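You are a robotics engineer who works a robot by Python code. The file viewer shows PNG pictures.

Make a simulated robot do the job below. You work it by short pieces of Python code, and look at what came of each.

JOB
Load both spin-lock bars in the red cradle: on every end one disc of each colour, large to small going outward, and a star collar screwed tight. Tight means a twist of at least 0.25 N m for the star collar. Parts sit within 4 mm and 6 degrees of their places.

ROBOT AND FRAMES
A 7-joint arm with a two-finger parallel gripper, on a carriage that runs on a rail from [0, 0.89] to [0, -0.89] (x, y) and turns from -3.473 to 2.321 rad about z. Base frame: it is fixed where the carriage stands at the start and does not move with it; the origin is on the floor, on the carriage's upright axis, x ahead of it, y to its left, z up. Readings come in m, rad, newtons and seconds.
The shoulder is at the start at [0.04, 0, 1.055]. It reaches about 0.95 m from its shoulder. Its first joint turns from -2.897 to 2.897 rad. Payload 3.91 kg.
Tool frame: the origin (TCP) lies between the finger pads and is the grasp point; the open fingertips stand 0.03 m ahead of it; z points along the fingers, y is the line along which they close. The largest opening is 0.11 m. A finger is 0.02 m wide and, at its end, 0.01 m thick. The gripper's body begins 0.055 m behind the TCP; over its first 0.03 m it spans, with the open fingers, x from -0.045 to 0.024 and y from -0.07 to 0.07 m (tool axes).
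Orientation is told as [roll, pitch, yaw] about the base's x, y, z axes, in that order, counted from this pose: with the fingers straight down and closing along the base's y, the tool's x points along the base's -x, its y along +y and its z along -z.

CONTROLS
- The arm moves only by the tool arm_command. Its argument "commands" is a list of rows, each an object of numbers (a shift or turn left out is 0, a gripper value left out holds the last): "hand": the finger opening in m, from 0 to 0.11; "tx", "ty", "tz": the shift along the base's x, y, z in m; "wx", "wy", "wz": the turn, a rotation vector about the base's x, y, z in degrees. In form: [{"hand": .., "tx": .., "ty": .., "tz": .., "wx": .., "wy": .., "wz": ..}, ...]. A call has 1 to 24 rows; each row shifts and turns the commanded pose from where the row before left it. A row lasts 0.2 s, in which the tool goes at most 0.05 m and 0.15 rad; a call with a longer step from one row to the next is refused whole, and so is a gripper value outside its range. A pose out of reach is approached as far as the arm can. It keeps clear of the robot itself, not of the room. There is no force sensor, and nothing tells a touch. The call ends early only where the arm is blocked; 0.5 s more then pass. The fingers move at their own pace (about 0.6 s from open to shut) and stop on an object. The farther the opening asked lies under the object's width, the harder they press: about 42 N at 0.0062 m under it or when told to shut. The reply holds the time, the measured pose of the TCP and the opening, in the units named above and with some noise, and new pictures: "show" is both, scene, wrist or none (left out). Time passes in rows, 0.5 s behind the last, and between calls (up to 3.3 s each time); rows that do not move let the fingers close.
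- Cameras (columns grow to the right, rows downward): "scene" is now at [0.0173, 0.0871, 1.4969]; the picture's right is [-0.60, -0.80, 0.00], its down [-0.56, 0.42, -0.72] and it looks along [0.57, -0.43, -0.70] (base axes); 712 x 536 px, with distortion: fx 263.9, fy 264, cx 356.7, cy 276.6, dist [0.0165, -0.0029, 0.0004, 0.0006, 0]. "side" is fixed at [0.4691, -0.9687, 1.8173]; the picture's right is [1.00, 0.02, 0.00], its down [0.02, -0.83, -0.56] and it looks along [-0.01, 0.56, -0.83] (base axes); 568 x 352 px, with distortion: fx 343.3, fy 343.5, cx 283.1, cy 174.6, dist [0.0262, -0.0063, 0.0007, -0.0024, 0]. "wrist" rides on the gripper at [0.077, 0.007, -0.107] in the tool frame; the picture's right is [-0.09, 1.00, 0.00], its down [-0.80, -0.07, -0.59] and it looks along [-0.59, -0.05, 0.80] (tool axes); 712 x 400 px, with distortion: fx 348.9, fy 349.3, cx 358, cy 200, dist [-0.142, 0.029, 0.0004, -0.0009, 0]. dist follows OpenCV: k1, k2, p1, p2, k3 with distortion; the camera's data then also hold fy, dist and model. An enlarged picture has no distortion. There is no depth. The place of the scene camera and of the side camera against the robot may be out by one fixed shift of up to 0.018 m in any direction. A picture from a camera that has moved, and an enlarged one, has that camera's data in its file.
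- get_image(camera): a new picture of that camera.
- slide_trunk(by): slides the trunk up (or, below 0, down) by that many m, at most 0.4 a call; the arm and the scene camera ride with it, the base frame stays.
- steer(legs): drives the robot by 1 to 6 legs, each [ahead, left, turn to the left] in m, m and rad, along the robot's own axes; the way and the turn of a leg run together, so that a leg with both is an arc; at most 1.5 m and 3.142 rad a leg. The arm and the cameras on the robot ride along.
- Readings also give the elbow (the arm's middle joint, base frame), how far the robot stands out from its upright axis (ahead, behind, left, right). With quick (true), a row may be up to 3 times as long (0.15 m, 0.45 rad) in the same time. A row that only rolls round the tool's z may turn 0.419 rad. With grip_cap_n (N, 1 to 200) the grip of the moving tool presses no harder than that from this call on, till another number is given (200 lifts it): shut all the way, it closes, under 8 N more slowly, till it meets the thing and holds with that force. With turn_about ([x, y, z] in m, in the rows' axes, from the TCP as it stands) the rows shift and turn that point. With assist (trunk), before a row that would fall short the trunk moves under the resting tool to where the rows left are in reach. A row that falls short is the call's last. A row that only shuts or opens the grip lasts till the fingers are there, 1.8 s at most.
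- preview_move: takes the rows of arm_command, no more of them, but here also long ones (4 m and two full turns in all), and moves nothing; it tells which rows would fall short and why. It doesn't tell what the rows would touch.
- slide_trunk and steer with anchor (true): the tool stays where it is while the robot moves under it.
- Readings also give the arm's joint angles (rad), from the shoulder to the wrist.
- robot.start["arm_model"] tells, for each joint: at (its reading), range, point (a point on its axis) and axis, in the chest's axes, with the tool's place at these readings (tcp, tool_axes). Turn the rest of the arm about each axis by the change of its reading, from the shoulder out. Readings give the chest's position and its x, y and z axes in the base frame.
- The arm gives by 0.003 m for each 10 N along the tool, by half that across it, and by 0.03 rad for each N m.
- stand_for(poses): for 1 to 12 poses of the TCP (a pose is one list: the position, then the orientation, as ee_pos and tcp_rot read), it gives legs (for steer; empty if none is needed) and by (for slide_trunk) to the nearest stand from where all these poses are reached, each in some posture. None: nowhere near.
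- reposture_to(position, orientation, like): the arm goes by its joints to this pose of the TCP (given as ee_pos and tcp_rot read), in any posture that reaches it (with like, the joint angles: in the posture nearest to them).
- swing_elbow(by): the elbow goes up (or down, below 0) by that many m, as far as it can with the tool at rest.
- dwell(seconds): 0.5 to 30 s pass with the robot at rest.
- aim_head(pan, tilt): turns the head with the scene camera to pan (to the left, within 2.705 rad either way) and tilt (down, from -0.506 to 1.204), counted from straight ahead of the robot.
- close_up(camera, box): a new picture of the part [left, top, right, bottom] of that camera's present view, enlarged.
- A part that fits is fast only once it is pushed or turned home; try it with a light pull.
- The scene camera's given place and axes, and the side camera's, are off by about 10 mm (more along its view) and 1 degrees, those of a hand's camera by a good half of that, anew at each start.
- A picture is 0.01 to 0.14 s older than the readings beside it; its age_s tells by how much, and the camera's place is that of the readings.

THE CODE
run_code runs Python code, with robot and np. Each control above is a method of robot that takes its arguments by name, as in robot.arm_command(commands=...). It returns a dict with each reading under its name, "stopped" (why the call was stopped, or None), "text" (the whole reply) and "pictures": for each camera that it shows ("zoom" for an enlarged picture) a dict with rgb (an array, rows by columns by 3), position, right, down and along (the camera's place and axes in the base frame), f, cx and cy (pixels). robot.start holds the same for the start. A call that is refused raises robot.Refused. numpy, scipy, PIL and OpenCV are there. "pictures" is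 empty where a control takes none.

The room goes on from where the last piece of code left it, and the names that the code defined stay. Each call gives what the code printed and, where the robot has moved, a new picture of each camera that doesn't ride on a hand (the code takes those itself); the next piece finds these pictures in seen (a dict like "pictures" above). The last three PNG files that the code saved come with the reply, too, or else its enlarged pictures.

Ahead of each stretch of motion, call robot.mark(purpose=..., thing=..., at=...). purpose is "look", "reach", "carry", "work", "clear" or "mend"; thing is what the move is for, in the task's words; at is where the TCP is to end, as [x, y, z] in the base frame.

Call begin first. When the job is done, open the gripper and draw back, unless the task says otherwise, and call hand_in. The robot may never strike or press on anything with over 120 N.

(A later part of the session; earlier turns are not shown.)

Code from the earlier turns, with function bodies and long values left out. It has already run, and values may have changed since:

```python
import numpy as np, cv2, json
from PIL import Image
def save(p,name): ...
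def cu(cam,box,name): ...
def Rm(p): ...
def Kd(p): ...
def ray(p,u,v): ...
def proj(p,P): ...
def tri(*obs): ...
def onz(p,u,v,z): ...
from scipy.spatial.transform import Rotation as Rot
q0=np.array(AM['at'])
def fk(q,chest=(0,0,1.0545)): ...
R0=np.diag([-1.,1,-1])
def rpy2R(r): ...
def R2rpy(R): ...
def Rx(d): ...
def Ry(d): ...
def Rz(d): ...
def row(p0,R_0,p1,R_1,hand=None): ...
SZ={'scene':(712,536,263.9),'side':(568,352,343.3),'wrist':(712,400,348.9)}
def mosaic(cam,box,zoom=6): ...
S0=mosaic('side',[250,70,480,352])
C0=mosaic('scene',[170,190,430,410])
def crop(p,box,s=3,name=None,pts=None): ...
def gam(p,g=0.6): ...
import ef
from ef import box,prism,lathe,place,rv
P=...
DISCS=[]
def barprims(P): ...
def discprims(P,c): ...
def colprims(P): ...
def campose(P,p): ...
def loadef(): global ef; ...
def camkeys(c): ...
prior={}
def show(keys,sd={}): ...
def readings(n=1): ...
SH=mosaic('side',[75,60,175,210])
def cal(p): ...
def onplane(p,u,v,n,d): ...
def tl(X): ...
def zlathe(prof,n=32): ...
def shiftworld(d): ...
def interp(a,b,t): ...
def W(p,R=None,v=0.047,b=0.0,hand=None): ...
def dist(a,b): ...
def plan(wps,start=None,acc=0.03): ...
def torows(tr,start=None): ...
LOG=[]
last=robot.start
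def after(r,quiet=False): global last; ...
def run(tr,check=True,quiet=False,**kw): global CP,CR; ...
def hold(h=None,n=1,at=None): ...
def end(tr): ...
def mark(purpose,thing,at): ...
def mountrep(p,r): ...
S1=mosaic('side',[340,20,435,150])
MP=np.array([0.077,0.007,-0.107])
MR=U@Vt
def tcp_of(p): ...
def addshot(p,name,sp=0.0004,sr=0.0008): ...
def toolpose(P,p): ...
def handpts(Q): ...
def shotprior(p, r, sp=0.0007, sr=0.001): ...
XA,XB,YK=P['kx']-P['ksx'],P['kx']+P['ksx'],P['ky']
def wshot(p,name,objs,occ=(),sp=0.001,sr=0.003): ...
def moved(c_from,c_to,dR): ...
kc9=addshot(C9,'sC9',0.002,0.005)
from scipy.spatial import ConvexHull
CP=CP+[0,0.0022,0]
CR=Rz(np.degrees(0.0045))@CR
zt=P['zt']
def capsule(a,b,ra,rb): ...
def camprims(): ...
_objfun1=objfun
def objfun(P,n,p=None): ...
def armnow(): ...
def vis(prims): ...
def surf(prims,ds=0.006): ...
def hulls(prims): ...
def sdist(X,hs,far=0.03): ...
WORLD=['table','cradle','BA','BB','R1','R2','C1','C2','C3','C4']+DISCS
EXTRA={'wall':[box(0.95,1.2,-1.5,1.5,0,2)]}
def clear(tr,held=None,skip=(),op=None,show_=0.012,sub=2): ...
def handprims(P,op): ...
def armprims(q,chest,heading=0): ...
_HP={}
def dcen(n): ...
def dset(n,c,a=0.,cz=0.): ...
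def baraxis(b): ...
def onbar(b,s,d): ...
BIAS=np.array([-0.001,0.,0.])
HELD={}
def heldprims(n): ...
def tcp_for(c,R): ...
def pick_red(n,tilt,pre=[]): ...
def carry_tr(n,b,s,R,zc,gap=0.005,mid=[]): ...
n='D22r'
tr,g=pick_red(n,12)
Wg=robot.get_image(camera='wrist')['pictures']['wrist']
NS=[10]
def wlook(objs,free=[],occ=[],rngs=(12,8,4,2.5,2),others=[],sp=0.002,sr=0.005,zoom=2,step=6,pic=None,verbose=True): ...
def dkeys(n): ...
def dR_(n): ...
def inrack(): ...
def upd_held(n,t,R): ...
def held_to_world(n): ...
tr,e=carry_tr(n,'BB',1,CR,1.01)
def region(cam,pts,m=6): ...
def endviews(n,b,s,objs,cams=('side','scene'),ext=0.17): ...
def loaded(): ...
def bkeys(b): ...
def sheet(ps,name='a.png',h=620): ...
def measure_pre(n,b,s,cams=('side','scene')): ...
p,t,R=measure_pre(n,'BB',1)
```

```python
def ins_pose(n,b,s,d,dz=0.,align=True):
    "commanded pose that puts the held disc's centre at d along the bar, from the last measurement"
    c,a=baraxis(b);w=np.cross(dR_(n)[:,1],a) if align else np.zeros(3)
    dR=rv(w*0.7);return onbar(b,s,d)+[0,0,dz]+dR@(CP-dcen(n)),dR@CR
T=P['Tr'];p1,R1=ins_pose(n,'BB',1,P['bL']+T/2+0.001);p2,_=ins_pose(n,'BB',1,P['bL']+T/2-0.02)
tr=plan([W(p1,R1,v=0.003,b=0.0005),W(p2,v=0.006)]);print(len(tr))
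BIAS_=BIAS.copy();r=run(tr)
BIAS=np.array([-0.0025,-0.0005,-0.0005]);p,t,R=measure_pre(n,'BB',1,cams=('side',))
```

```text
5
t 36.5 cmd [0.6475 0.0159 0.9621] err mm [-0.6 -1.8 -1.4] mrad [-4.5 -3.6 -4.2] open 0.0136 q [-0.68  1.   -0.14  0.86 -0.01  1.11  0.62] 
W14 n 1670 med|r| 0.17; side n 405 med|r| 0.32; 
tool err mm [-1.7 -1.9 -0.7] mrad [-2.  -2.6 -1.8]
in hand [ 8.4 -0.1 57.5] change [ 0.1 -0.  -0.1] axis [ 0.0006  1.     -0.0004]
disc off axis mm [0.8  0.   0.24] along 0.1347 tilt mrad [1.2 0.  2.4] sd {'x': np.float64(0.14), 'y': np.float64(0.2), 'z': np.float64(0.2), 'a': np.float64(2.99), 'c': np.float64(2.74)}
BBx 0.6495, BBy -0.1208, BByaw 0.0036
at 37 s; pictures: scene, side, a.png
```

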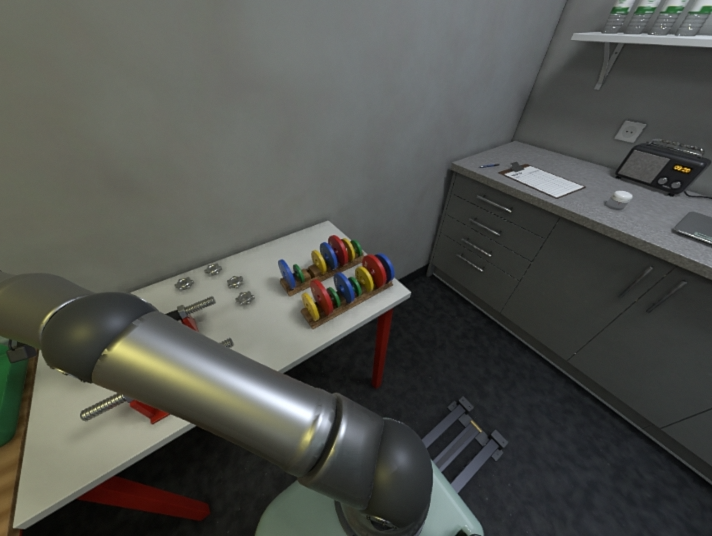

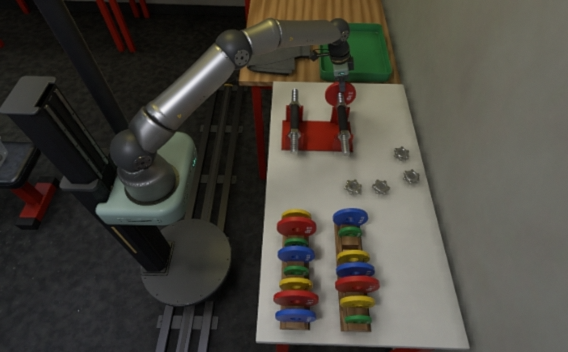

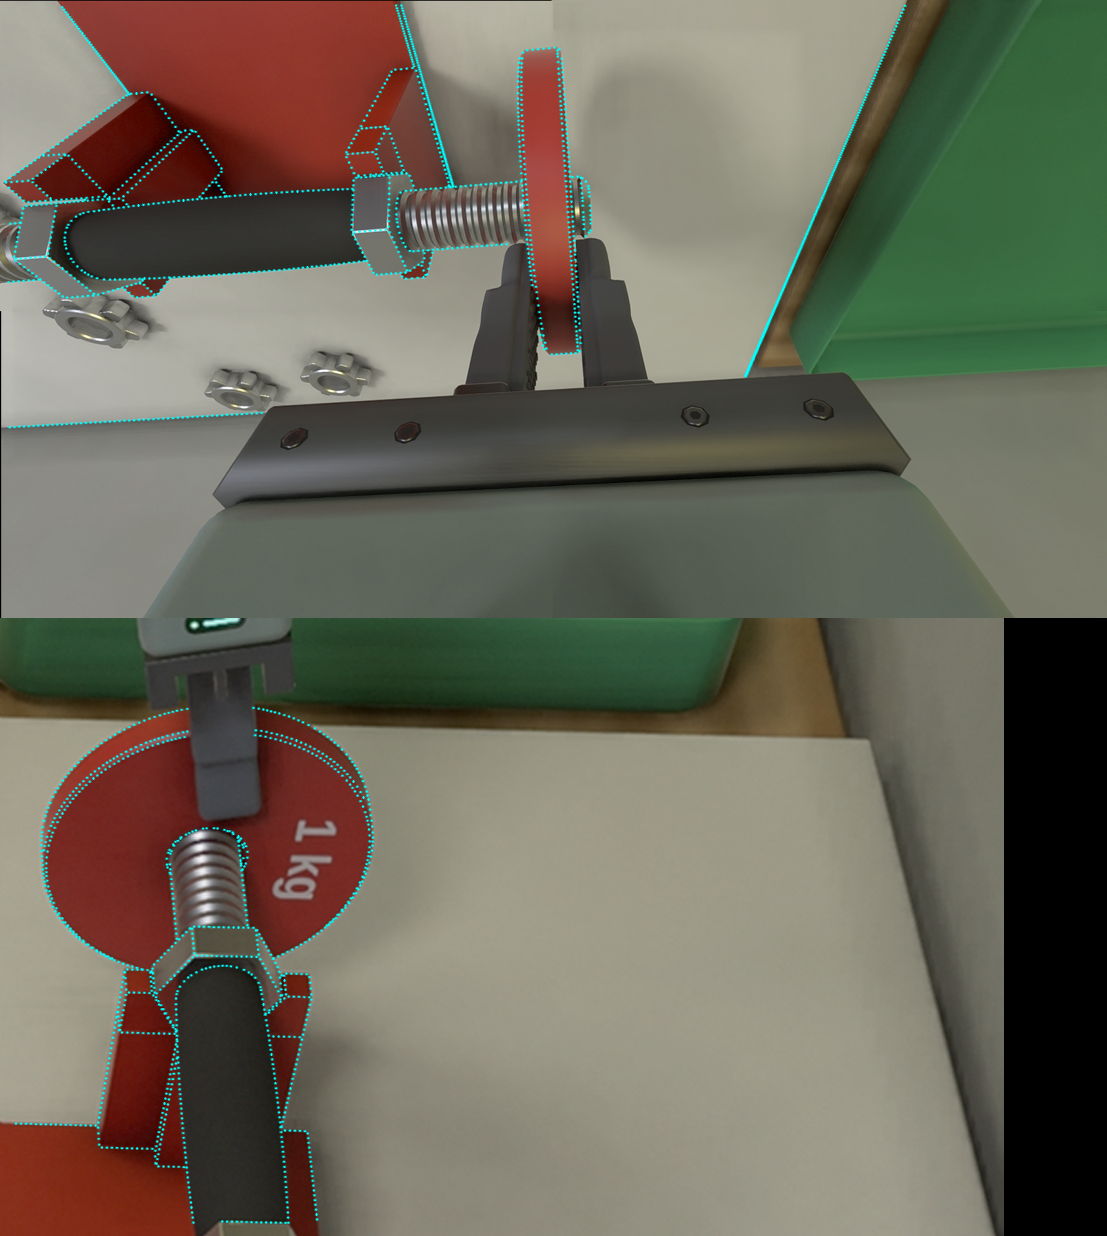

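```python
p2,R2_=ins_pose(n,'BB',1,P['bho']+T/2+0.0002,dz=-0.0003);p1=ins_pose(n,'BB',1,P['bho']+T/2+0.005,dz=-0.0003)[0]
tr=plan([W(p1,R2_,v=0.014,b=0.002),W(p2,v=0.004)]);tr+=hold(None,1,end(tr))
r=run(tr+hold(0.026,1,end(tr)))
def check_placed(n,b,s,cams=('side',),rngs=(12,8,4,2.5,2)):
    objs=['cradle','BA','BB']+loaded();ov=endviews(n,b,s,objs,cams)
    mine=[d for d in loaded() if abs(P[d+'x']-P[b+'x'])<0.02 and (P[d+'y']-YK)*s>0];ks=[]
    for d in mine:
        ks+=dkeys(d);c=onbar(b,s,(P[d+'y']-P[b+'y'])*s);prior[d+'x']=(c[0],0.0004);prior[d+'z']=(c[2]-0.0006-(zt+P['dz']+P['R'+d[3]]),0.0004)
    p,t,R=wlook(objs+['table'],ks+bkeys(b),others=ov,rngs=rngs)
    c,a=baraxis(b);d0=P['bho']
    for d in sorted(mine,key=lambda d:P[d+'y']*s):
        v=dcen(d)-c;al=v@a;Td=P['T'+d[3]]
        print(d,'from place mm %.1f'%((al*s-Td/2-d0)*1000),'off axis',((v-al*a)*1000).round(1),'tilt deg',np.degrees(np.cross(dR_(d)[:,1],a)).round(1));d0+=Td
    show([b+'x',b+'y',b+'yaw']);sheet([p]+ov,h=500);return p
dset(n,onbar('BB',1,P['bho']+T/2)-[0,0,0.0006]);p=check_placed(n,'BB',1)
```

```text
t 38.5 cmd [ 0.6469 -0.038   0.9616] err mm [-0.  -0.2  0.7] mrad [-2.3 -6.6  3.7] open 0.0263 q [-0.62  0.89 -0.13  1.08 -0.01  1.    0.55] 
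W15 n 1438 med|r| 0.22; side n 361 med|r| 0.33; 
tool err mm [-2.1 -0.3  1.3] mrad [-1.3 -4.8  5.5]
D22r from place mm 1.2 off axis [ 0.2  0.  -0.7] tilt deg [ 0.1  0.  -1.8]
BBx 0.6492, BBy -0.1207, BByaw 0.0037
at 39 s; pictures: scene, side, a.png
```

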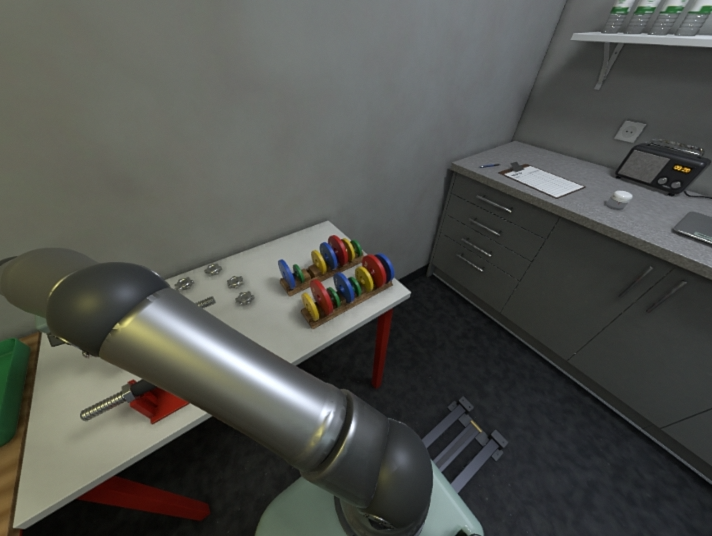

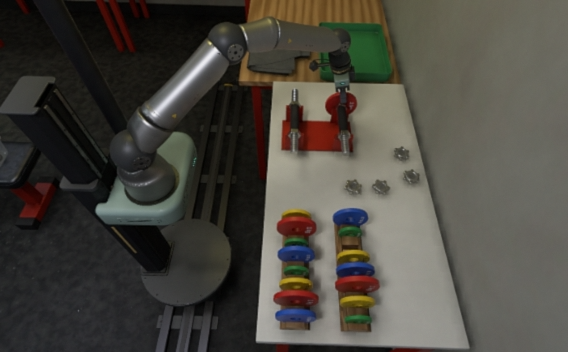

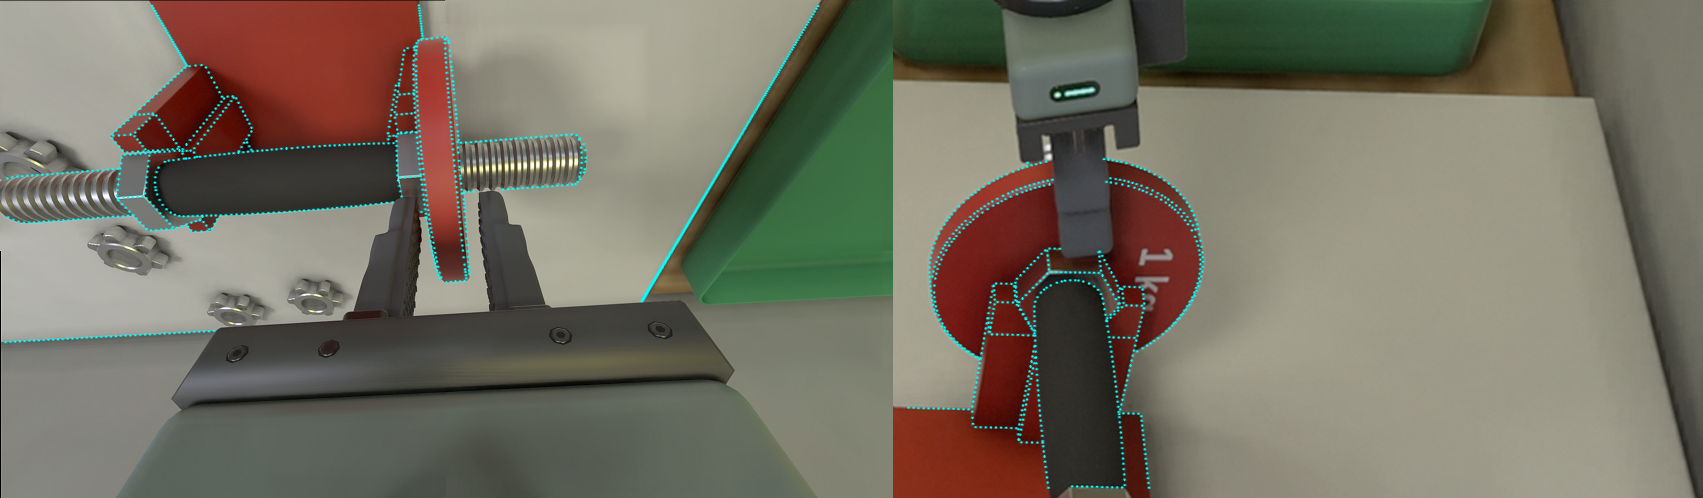

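```python
BIAS=np.array([-0.0015,-0.0003,0.0])
def go(tr,purpose,thing,at=None,held=None,skip=(),minc=0.002,**kw):
    c=clear(tr,held,skip)
    if c<minc:raise RuntimeError('too close')
    mark(purpose,thing,tr[-1][0] if at is None else at);return run(tr,**kw)
CN=dict(r='red disc',b='blue disc',y='yellow disc',g='green disc')
def fetch_red(n,b,s,tilt,zc):
    up=CP+[0,0,0.062]
    tr,g=pick_red(n,tilt,pre=[W(up,v=0.035,b=0.022)])
    go(tr+hold(0.0,1,end(tr)),'reach',CN[n[3]])
    assert abs(last['opening']-P['Tr'])<0.002
    p,t,R=wlook(inrack()+['R1','R2'],dkeys(n),step=9);upd_held(n,t,R)
    tr,e=carry_tr(n,b,s,CR,zc);tr+=hold(None,1,end(tr))
    go(tr,'carry',CN[n[3]],tcp_for(onbar(b,s,P['bho']+P['Tr']/2),CR),heldprims(n),skip=[n,'R'+n[1]])
    return measure_pre(n,b,s,cams=('side','scene') if s<0 else ('side',))
n='D25r';p,t,R=fetch_red(n,'BB',-1,8,1.005)
```

```text
rows 21 clear: hand-D22r 5.1@0, hand-D25r 5.8@17, hand-D24b 6.3@18, hand-D26y 11.5@18
t 43.2 cmd [ 0.6486 -0.6903  0.9466] err mm [-0.9  0.5 -0.2] mrad [-1.  -3.4 -1.1] open 0.0133 q [ 0.42  0.86 -0.12  1.18  0.19  0.99 -0.58] 
W16 n 1572 med|r| 0.23; 
tool err mm [-2.5 -0.6 -0.2] mrad [ 2.1 -3.1  0.9]
in hand [ 5.  -0.2 57.8] change [-1.  -0.2  0.2] axis [-0.0014  1.     -0.0004]
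rows 16 clear: held-D20b 3.3@7, held-BB 5.5@14, held-D24b 10.8@4
t 46.6 cmd [ 0.6482 -0.2807  0.9611] err mm [-1.4 -0.7  2. ] mrad [-2.  -2.4 -3.3] open 0.0133 q [-0.24  0.67 -0.09  1.48  0.04  0.86  0.16] 
W17 n 1334 med|r| 0.25; side n 278 med|r| 0.25; sC18 n 485 med|r| 0.36; 
tool err mm [-2.8 -0.9  1.4] mrad [-0.8 -2.1 -3.3]
in hand [ 5.  -0.1 57.8] change [ 0.1  0.1 -0. ] axis [ 0.0006  1.     -0.0013]
disc off axis mm [-1.18 -0.    1.46] along 0.1607 tilt mrad [-0.4 -0.   5.5] sd {'x': np.float64(0.14), 'y': np.float64(0.17), 'z': np.float64(0.24), 'a': np.float64(2.37), 'c': np.float64(2.09)}
BBx 0.6492, BBy -0.1210, BByaw 0.0031
at 47 s; pictures: scene, side, a.png
```

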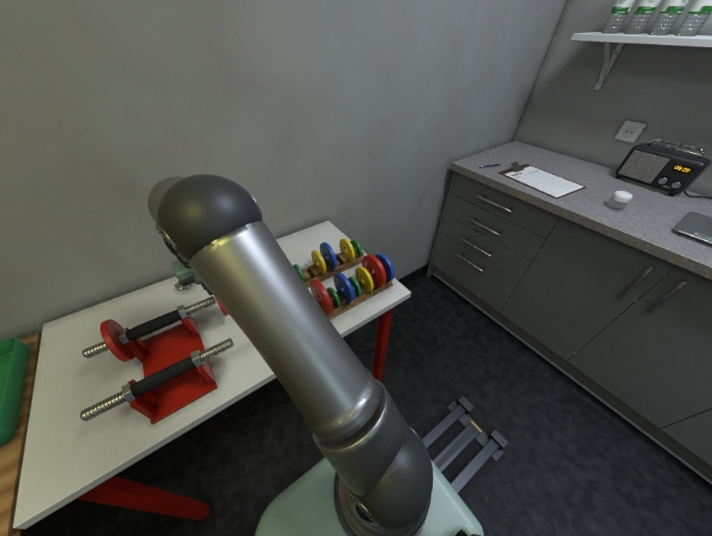

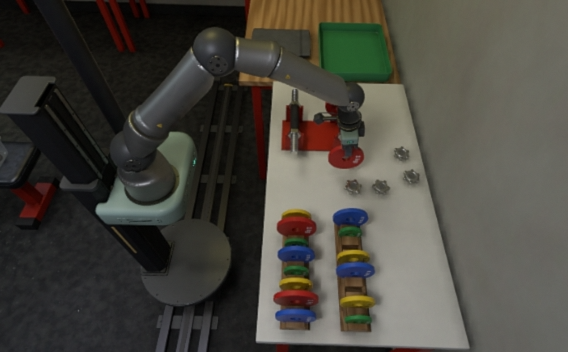

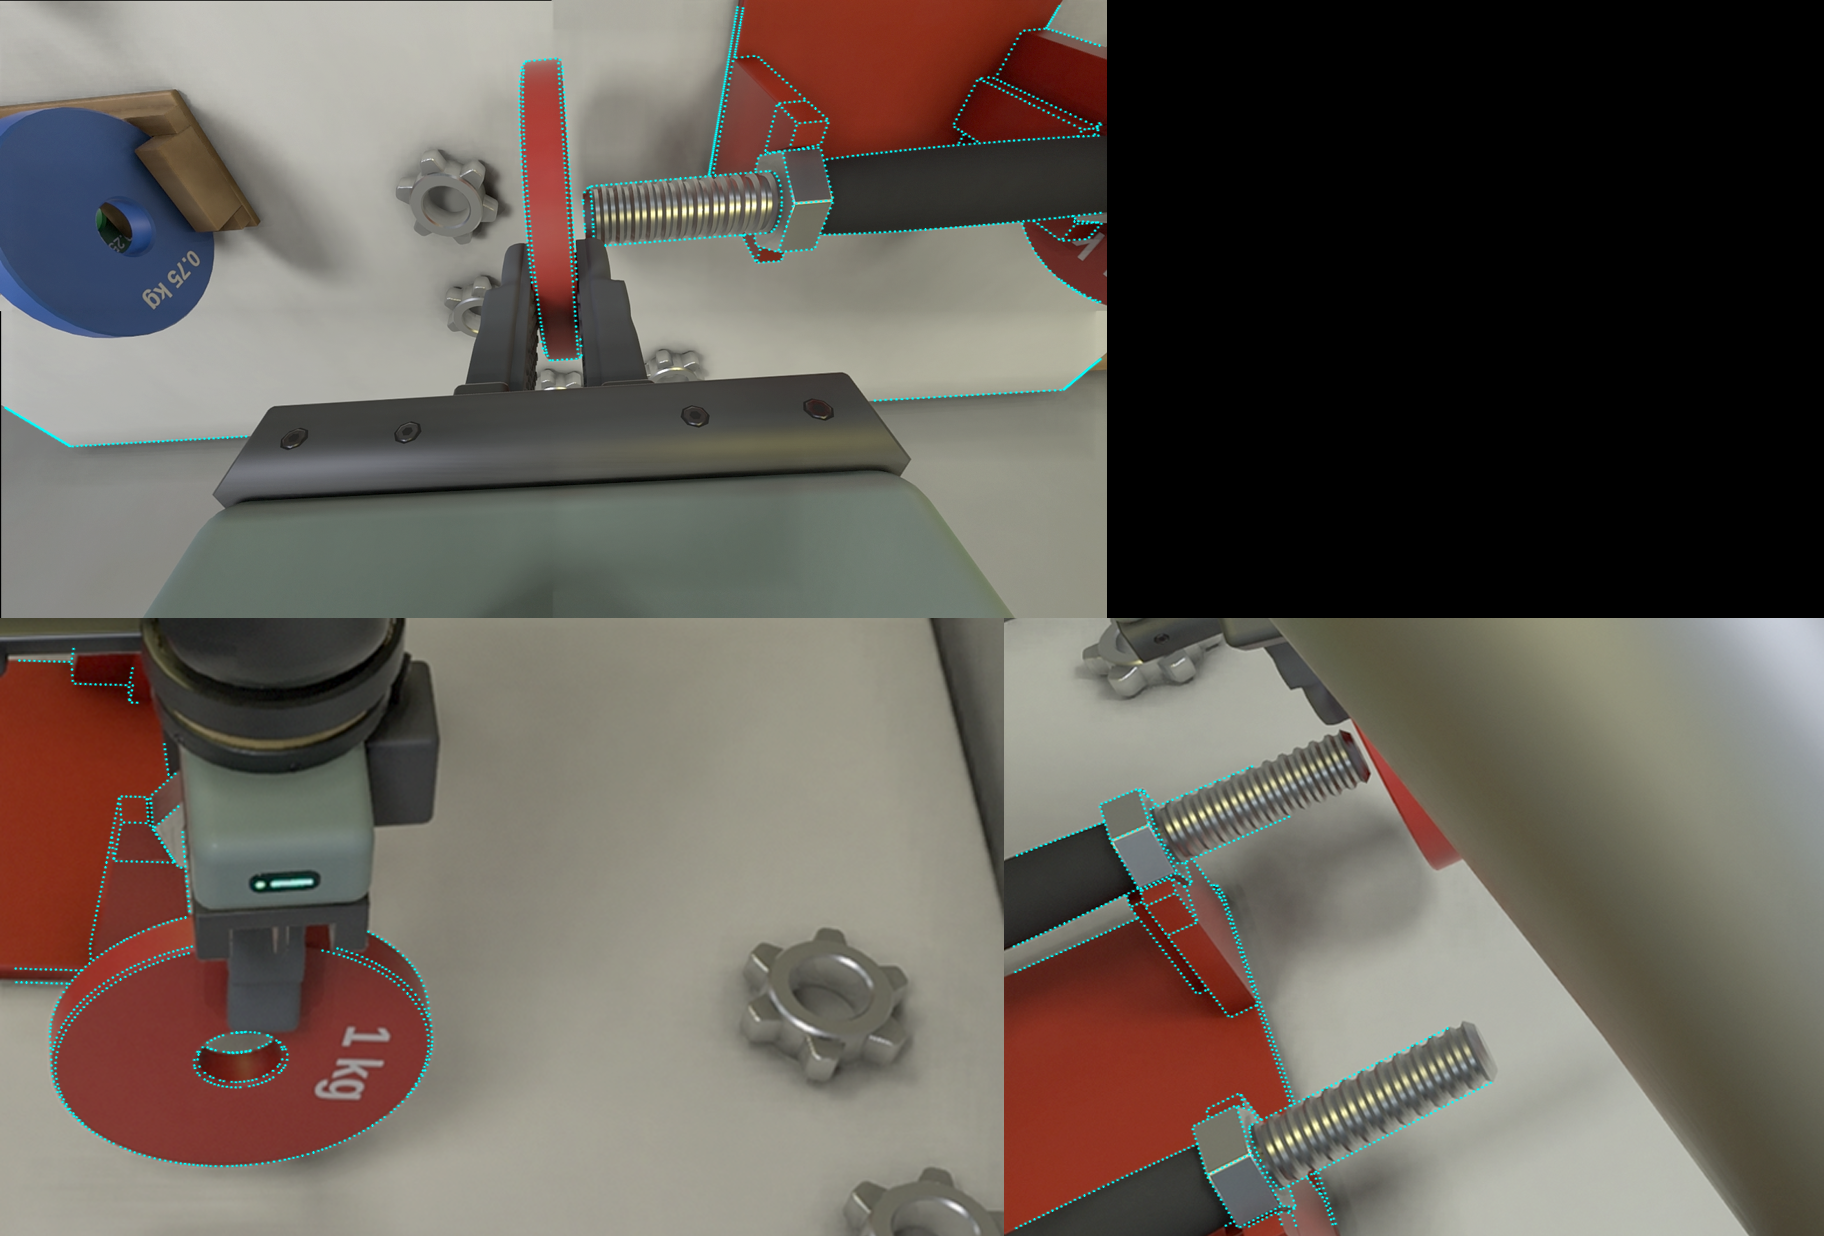

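```python
def insert(n,b,s,d,p,openw,push=0.0003):
    T=P['T'+n[3]];k=-0.3*(BIAS-p['err'])*[1,0,1]
    p1,R1=ins_pose(n,b,s,P['bL']+T/2+0.001);p2,_=ins_pose(n,b,s,P['bL']+T/2-0.007);p3,_=ins_pose(n,b,s,d+0.005,-0.0002);p4,_=ins_pose(n,b,s,d-push,-0.0003)
    tr=plan([W(p1+k*0.5,R1,v=0.003,b=0.0005),W(p2+k,v=0.005,b=0.002),W(p3+k,v=0.014,b=0.002),W(p4+k,v=0.004)]);tr+=hold(None,1,end(tr))
    r=run(tr+hold(openw,1,end(tr)));dset(n,onbar(b,s,d)-[0,0,0.0006]);return r
insert(n,'BB',-1,P['bho']+P['Tr']/2,p,0.026);p=check_placed(n,'BB',-1,cams=('side','scene'))
def carry_tr(n,b,s,R,zc,gap=0.005,R0_=None):
    c=dcen(n);e=onbar(b,s,P['bL']+gap+P['T'+n[3]]/2);far=e+[0,s*0.012,0]
    w=[W(tcp_for(c+[0,0,0.03],CR),v=0.02,b=0.005),W(tcp_for([c[0],c[1],zc],CR),b=0.03)]
    if s>0:w+=[W(tcp_for([far[0],far[1],zc],R),R,b=0.035),W(tcp_for(far+[0,0,0.008],R),v=0.035,b=0.008)]
    else:w+=[W(tcp_for([far[0],-0.40,zc],R),R,b=0.06),W(tcp_for(far+[0,-0.02,0.006],R),v=0.04,b=0.02)]
    return plan(w+[W(tcp_for(e,R),v=0.012)]),tcp_for(e,R)
```

```text
t 49.5 cmd [ 0.6487 -0.2003  0.9598] err mm [0.1 0.7 0.6] mrad [-2.7  0.6  4.7] open 0.0263 q [-0.37  0.73 -0.09  1.37  0.02  0.91  0.29] 
W19 n 1601 med|r| 0.28; side n 303 med|r| 0.39; sC20 n 185 med|r| 0.26; 
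tool err mm [-1.2 -1.2 -0.1] mrad [-0.5  0.6  3.4]
D25r from place mm 0.4 off axis [ 0.   0.  -0.7] tilt deg [-0.  -0.  -0.2]
BBx 0.6493, BBy -0.1210, BByaw 0.0030
at 49 s; pictures: scene, side, a.png
```

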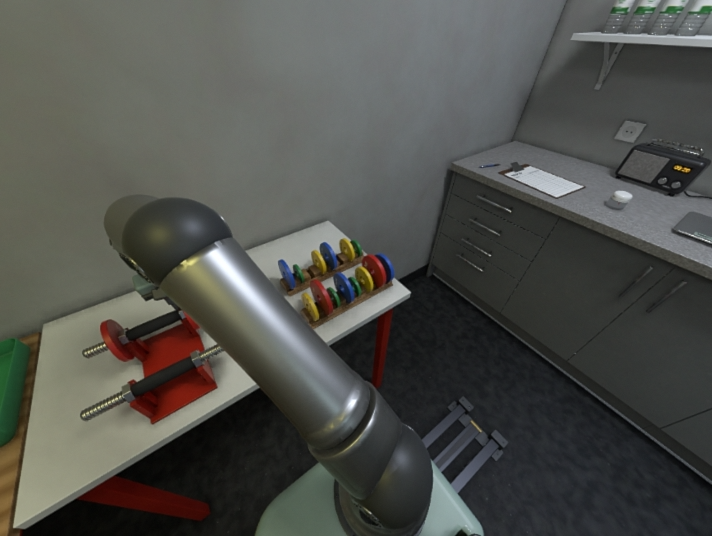

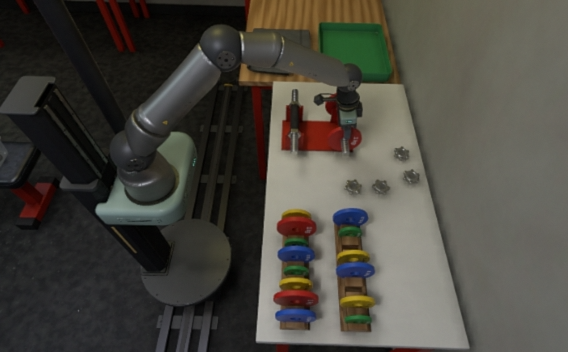

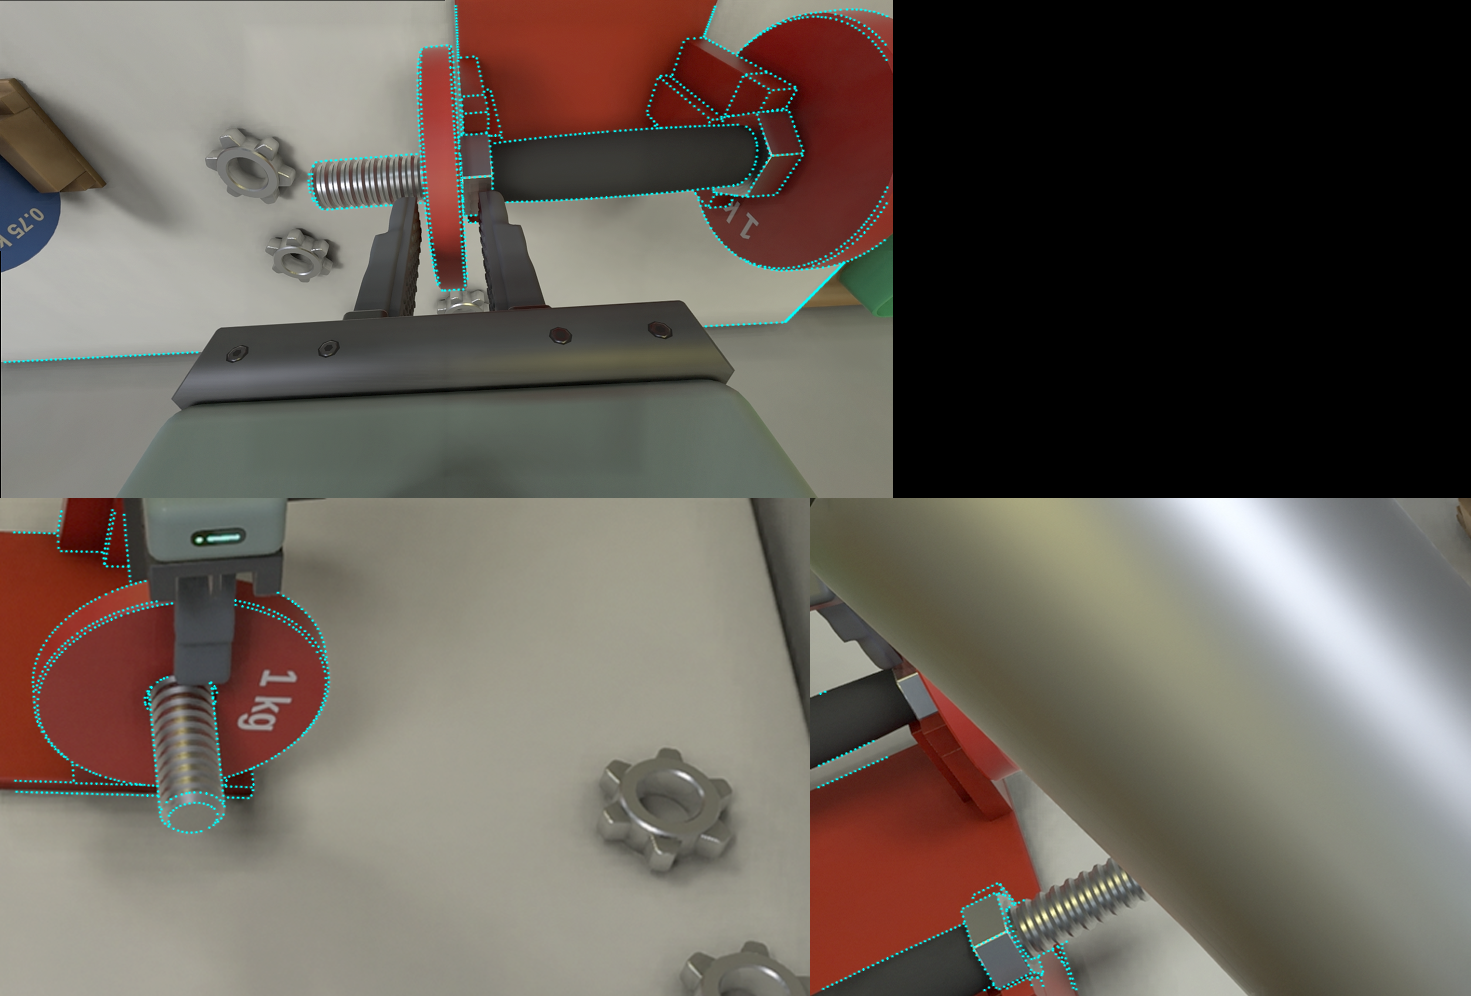

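```python
BIAS=np.array([-0.0018,-0.0006,0.0002])
def offax(n,b):
    c,a=baraxis(b);d=dcen(n)-c;return np.linalg.norm(d-(d@a)*a)
def good(p):
    r=np.concatenate([s['r'][s['ok']] for s in p['_s'].values()]);return np.median(np.abs(r))<0.45
n='D11r';p,t,R=fetch_red(n,'BA',1,0,1.0)
assert offax(n,'BA')<0.003 and good(p)
insert(n,'BA',1,P['bho']+P['Tr']/2,p,0.026);p=check_placed(n,'BA',1)
```

```text
rows 15 clear: hand-D25r 4.4@0, hand-D11r 5.5@11, hand-D10y 10.5@12
t 53.3 cmd [ 0.4912 -0.5298  0.9466] err mm [-2.1 -0.4  1.2] mrad [-3. -6. -1.] open 0.0133 q [ 0.15  0.43 -0.18  1.95  0.11  0.77 -0.39] 
W21 n 1599 med|r| 0.18; 
tool err mm [-2.8 -0.1  1.5] mrad [-0.8 -3.6 -2.1]
in hand [-1.2 -0.2 59.7] change [-1.2 -0.2  1.7] axis [0.0016 1.     0.0007]
rows 20 clear: held-BA 6.0@18
t 57.6 cmd [0.4806 0.0412 0.9627] err mm [ 0.9 -0.8 -0.4] mrad [-2. -5. -2.] open 0.0133 q [-0.73  0.74  0.07  1.34 -0.06  1.06  0.81] 
W22 n 1685 med|r| 0.23; side n 799 med|r| 0.31; 
tool err mm [-0.2 -2.1 -0.6] mrad [-1.4 -5.1 -2.7]
in hand [-0.8 -0.1 59.5] change [ 0.4  0.1 -0.2] axis [ 0.0019  1.     -0.0009]
disc off axis mm [ 1.52 -0.   -0.55] along 0.1587 tilt mrad [ 0.5 -0.  -1.5] sd {'x': np.float64(0.14), 'y': np.float64(0.21), 'z': np.float64(0.2), 'a': np.float64(3.35), 'c': np.float64(2.44)}
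BAx 0.4797, BAy -0.1198, BAyaw -0.0023
t 60.2 cmd [ 0.4794 -0.0372  0.9627] err mm [0.4 0.9 1.4] mrad [-2.3 -7.  -1. ] open 0.0265 q [-0.63  0.61  0.06  1.58 -0.05  0.96  0.72] 
W23 n 1445 med|r| 0.28; side n 724 med|r| 0.36; 
tool err mm [-1.6  0.3  1.6] mrad [ 1.3 -8.5 -2.2]
D11r from place mm 2.1 off axis [-0.2  0.  -0.6] tilt deg [-0.1  0.   0. ]
BAx 0.4796, BAy -0.1199, BAyaw -0.0019
at 60 s; pictures: scene, side, a.png
```

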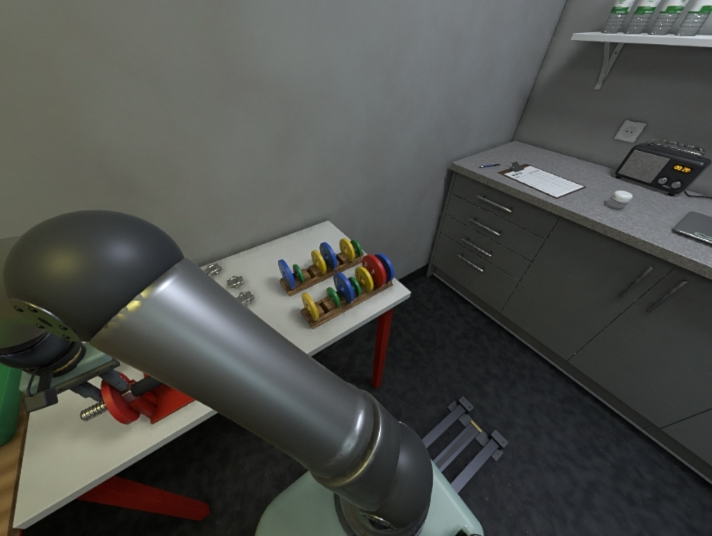

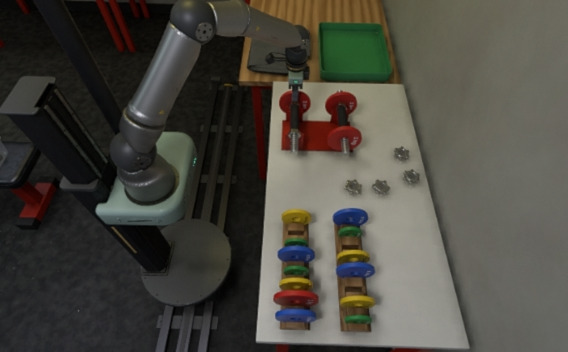

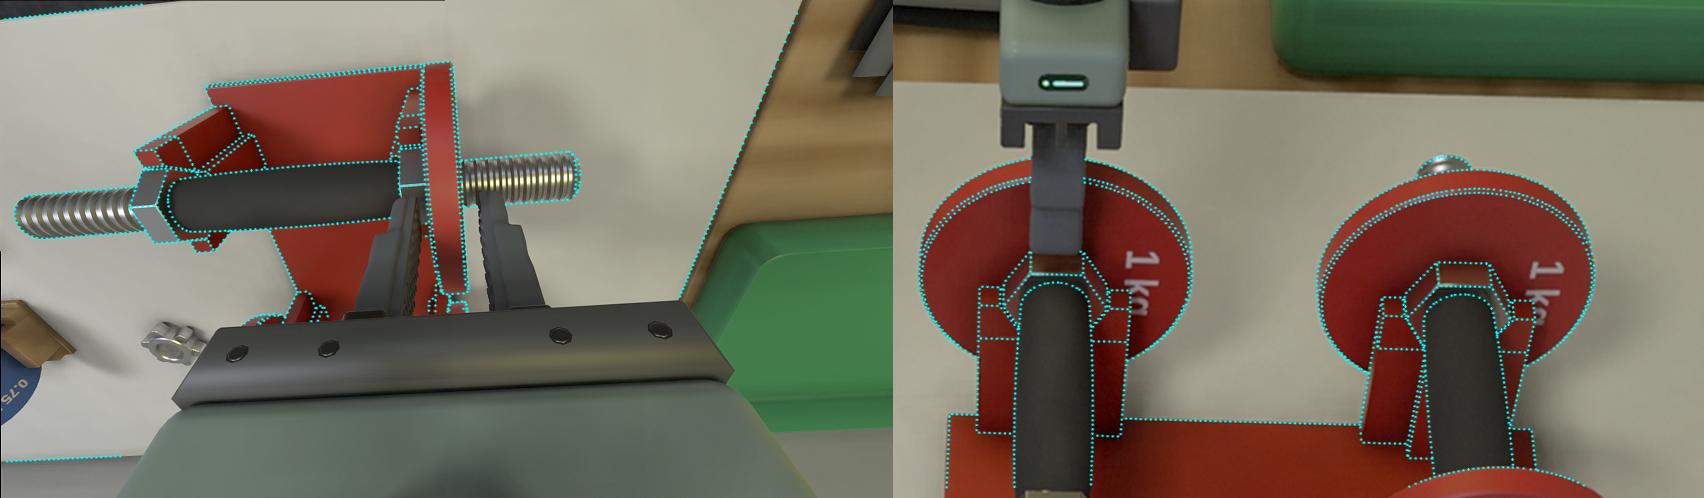

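```python
n='D16r';p,t,R=fetch_red(n,'BA',-1,0,1.005)
assert offax(n,'BA')<0.003 and good(p)
insert(n,'BA',-1,P['bho']+P['Tr']/2,p,0.026,push=0.0006);p=check_placed(n,'BA',-1)
```

```text
rows 22 clear: hand-D16r 5.6@19, hand-D11r 6.1@0, hand-D17b 7.6@19, hand-D15y 10.6@19
t 65.1 cmd [ 0.4911 -0.7298  0.9467] err mm [1.4 0.5 1. ] mrad [ 0. -4.  0.] open 0.0133 q [ 0.51  0.63 -0.19  1.59  0.14  0.92 -0.75] 
W24 n 1699 med|r| 0.19; 
tool err mm [-1.1 -0.1 -0. ] mrad [ 0.6 -3.7 -0.9]
in hand [ 0.6 -0.2 58.1] change [ 0.6 -0.2  0.1] axis [0.0018 1.     0.0005]
rows 17 clear: held-BA 5.2@15
t 69.0 cmd [ 0.4817 -0.2797  0.9611] err mm [1.3 1.1 1.8] mrad [-2. -4. -0.] open 0.0133 q [-0.22  0.37  0.03  1.98 -0.02  0.78  0.27] 
W25 n 1942 med|r| 0.28; side n 626 med|r| 0.29; sC26 n 664 med|r| 0.37; 
tool err mm [-0.5  0.7  1.3] mrad [-0.4 -5.2 -2.6]
in hand [ 0.6 -0.2 58.5] change [ 0.  -0.1  0.4] axis [0.0012 1.     0.001 ]
disc off axis mm [ 1.35 -0.    0.78] along 0.1591 tilt mrad [ 1.4 -0.   1.1] sd {'x': np.float64(0.13), 'y': np.float64(0.11), 'z': np.float64(0.21), 'a': np.float64(1.47), 'c': np.float64(1.56)}
BAx 0.4796, BAy -0.1202, BAyaw -0.0003
t 71.4 cmd [ 0.4807 -0.2007  0.9603] err mm [ 0.2 -1.4  1.9] mrad [-1.  -5.  -1.7] open 0.0261 q [-0.36  0.42  0.06  1.9  -0.04  0.81  0.44] 
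W27 n 1915 med|r| 0.29; side n 686 med|r| 0.33; 
tool err mm [-1.8 -0.9  1.3] mrad [-0.  -7.6 -2.9]
D16r from place mm 0.4 off axis [-0.   0.  -0.8] tilt deg [ 0.1 -0.   0. ]
BAx 0.4796, BAy -0.1202, BAyaw -0.0019
at 71 s; pictures: scene, side, a.png
```

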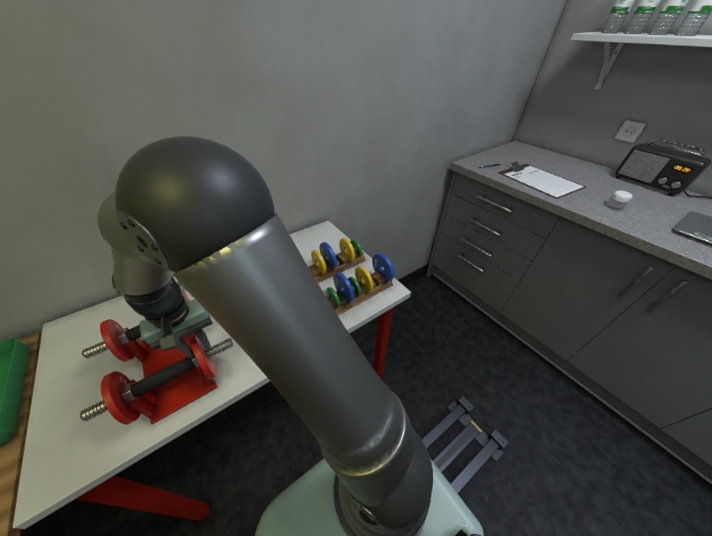

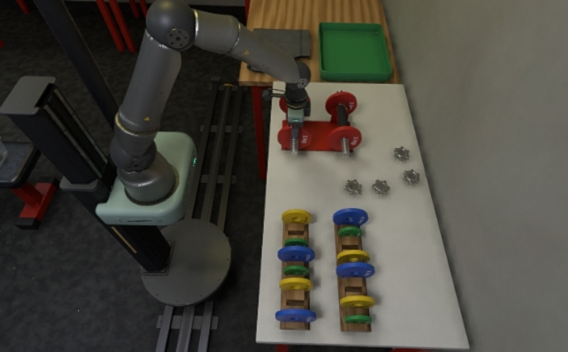

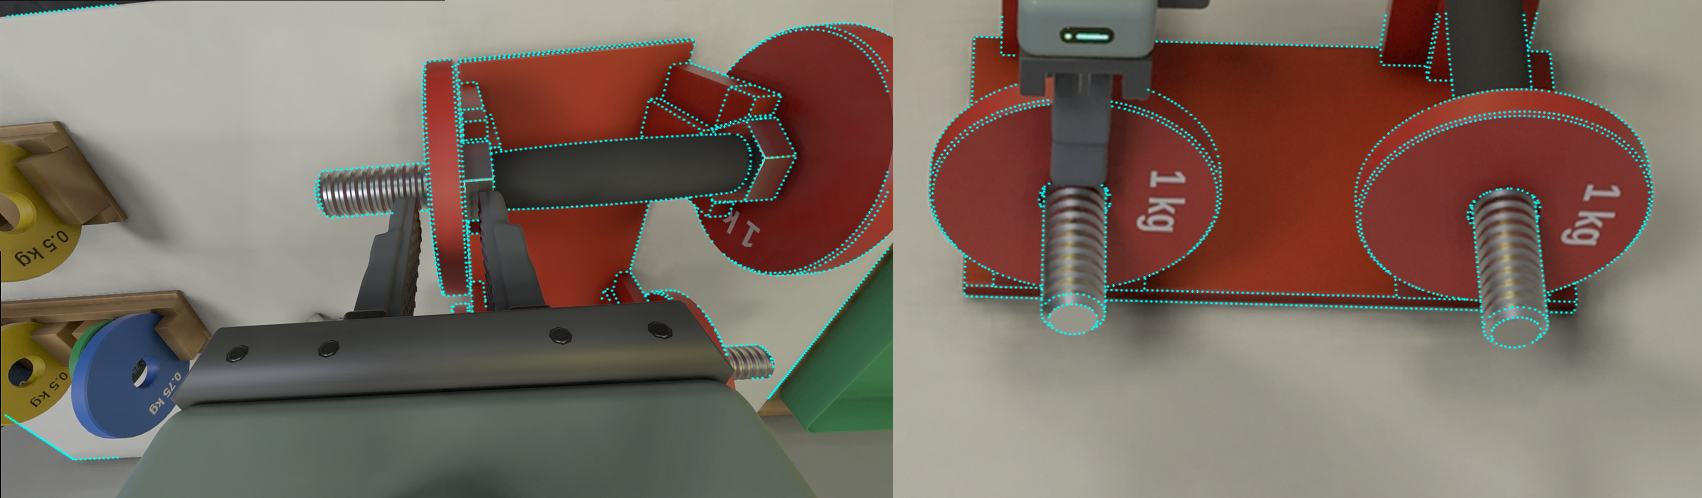

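```python
BIAS=np.array([-0.0018,-0.0006,0.0006])
RD=Rz(-90)@R0
def stack(b,s):return sorted([d for d in loaded() if abs(P[d+'x']-P[b+'x'])<0.02 and (P[d+'y']-YK)*s>0],key=lambda d:P[d+'y']*s)
def place_d(n,b,s):return P['bho']+sum(P['T'+d[3]] for d in stack(b,s) if d!=n)+P['T'+n[3]]/2
STATE={'last':('BA',-1,'r')}
def retreat_wps(hand=None):
    b,s,c=STATE['last']
    if c=='r':return [W(CP+[0,0,0.062],v=0.035,b=0.022)]
    z=CR[:,2]
    if s>0:return [W(CP+[0,0.008,0]-z*0.02,v=0.02,b=0.008),W(CP+[0,0.010,0]-z*(0.105/abs(z[2])),v=0.045,b=0.03)]
    return [W(CP+[0,-0.012,0]-z*0.012,v=0.02,b=0.01),W(CP+[0,-0.07,0]-z*0.075,b=0.05)]
def fetch_rim(n,b,s,tp,tl,zc,zt_=0.985):
    col=n[3];T=P['T'+col];c=dcen(n);R=Ry(-tp)@RD;op=min(0.11,2*P['R'+col]+0.012)
    g=c+[0,s*(0.012-T/2),0]-R[:,2]*0.020;HELD.update(n=n,c=R.T@(c-g),R=R.T);g=g-BIAS
    top=g-R[:,2]*(zt_-g[2])/abs(R[2,2])
    tr=plan(retreat_wps()+[W(top,R,b=0.03,hand=op),W(g-R[:,2]*0.025,v=0.04,b=0.01),W(g,v=0.018)]);tr+=hold(None,1,end(tr))
    go(tr+hold(0.0,1,end(tr)),'reach',CN[col],minc=0.0015)
    assert abs(last['opening']-2*P['R'+col])<0.0036
    p,t,R=wlook(inrack()+['R1','R2','table'],dkeys(n),step=9);upd_held(n,t,R);sheet([p],'b.png',500)
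    d=place_d(n,b,s)
    tr,e=carry_tr(n,b,s,Ry(-tl)@RD,zc);tr+=hold(None,1,end(tr))
    go(tr,'carry',CN[col],tcp_for(onbar(b,s,d),tr[-1][1]),heldprims(n),skip=[n,'R'+n[1]],minc=0.004)
    return measure_pre(n,b,s,cams=('side',))+(d,)
n='D13b';p,t,R,d=fetch_rim(n,'BA',1,0,0,1.028)
```

```text
rows 18 clear: hand-D13b 1.4@15, hand-D16r 5.6@0
Traceback (most recent call last):
  File "code47", line 25, in <module>
    n='D13b';p,t,R,d=fetch_rim(n,'BA',1,0,0,1.028)
                     ~~~~~~~~~^^^^^^^^^^^^^^^^^^^^
  File "code47", line 18, in fetch_rim
    go(tr+hold(0.0,1,end(tr)),'reach',CN[col],minc=0.0015)
    ~~^^^^^^^^^^^^^^^^^^^^^^^^^^^^^^^^^^^^^^^^^^^^^^^^^^^^
  File "code43", line 5, in go
    if c<minc:raise RuntimeError('too close')
              ^^^^^^^^^^^^^^^^^^^^^^^^^^^^^^^
RuntimeError: too close
at 71 s; pictures: none, as the robot has not moved
```

```python
def clear(tr,held=None,skip=(),op=None,show_=0.012,sub=2):
    hs={n:hulls(objfun(P,n)) for n in WORLD if n not in skip};hs.update({n:hulls(v) for n,v in EXTRA.items()})
    op=last['opening'] if op is None else op;Xh=surf(held) if held else None;res={};prev=(CP,CR)
    for i,(p,R,h) in enumerate(tr):
        if h is not None and h>0.005:op=h
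        k=round(op,3)
        if k not in _HP:_HP[k]=surf(handprims(P,k)+camprims())
        for s in range(1,sub+1):
            t,S=interp(prev,(p,R),s/sub)
            for tag,X in(('hand',_HP[k]),('held',Xh)):
                if X is None:continue
                Y=X@S.T+t+BIAS;lo,hi=Y.min(0)-0.03,Y.max(0)+0.03
                for n,h_ in hs.items():
                    h_=[a for a in h_ if np.all(a[2]>lo) and np.all(a[1]<hi)]
                    if not h_:continue
                    d=sdist(Y,h_)
                    if d<res.get((tag,n),(1,))[0]:res[(tag,n)]=(d,i)
        prev=(p,R)
    out={k:v for k,v in res.items() if v[0]<show_}
    print('rows',len(tr),'clear:',', '.join('%s-%s %.1f@%d'%(k[0],k[1],v[0]*1000,v[1]) for k,v in sorted(out.items(),key=lambda a:a[1][0])))
    return min([v[0] for v in res.values()]+[1])
n='D13b';p,t,R,d=fetch_rim(n,'BA',1,0,0,1.028)
```

```text
rows 18 clear: hand-D13b 3.2@15, hand-D16r 6.1@0
t 75.9 cmd [ 0.4912 -0.6041  0.9011] err mm [-0.3 -1.9  1.5] mrad [-3.   0.  -2.2] open 0.1035 q [ 0.15  0.6  -0.38  1.87  0.31  0.74  0.87] 
W28 n 1135 med|r| 0.23; 
tool err mm [-1.7 -1.7  1.7] mrad [-2.4 -1.9 -4.5]
in hand [-4.6 -0.2 21.1] change [ 1.1 -0.2  1.1] axis [ 1.     -0.0038 -0.0025]
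rows 24 clear: held-BA 6.8@22
t 80.9 cmd [0.4819 0.0451 0.9236] err mm [ 2.3 -0.4  0.7] mrad [-1.   0.  -2.2] open 0.1035 q [-0.85  0.8  -0.13  1.34  0.11  1.    2.28] 
W29 n 919 med|r| 0.21; side n 927 med|r| 0.36; 
tool err mm [ 2.1 -0.3  1.8] mrad [-2.   2.6 -1.9]
in hand [-4.6 -0.2 21. ] change [ 0.  -0.  -0.1] axis [ 1.     -0.0038 -0.0035]
disc off axis mm [ 4.11 -0.    1.29] along 0.1601 tilt mrad [-1.5  0.  -2.8] sd {'x': np.float64(0.13), 'y': np.float64(0.22), 'z': np.float64(0.16), 'a': np.float64(1.91), 'c': np.float64(2.43)}
BAx 0.4794, BAy -0.1200, BAyaw -0.0009
at 81 s; pictures: scene, side, b.png, a.png
```

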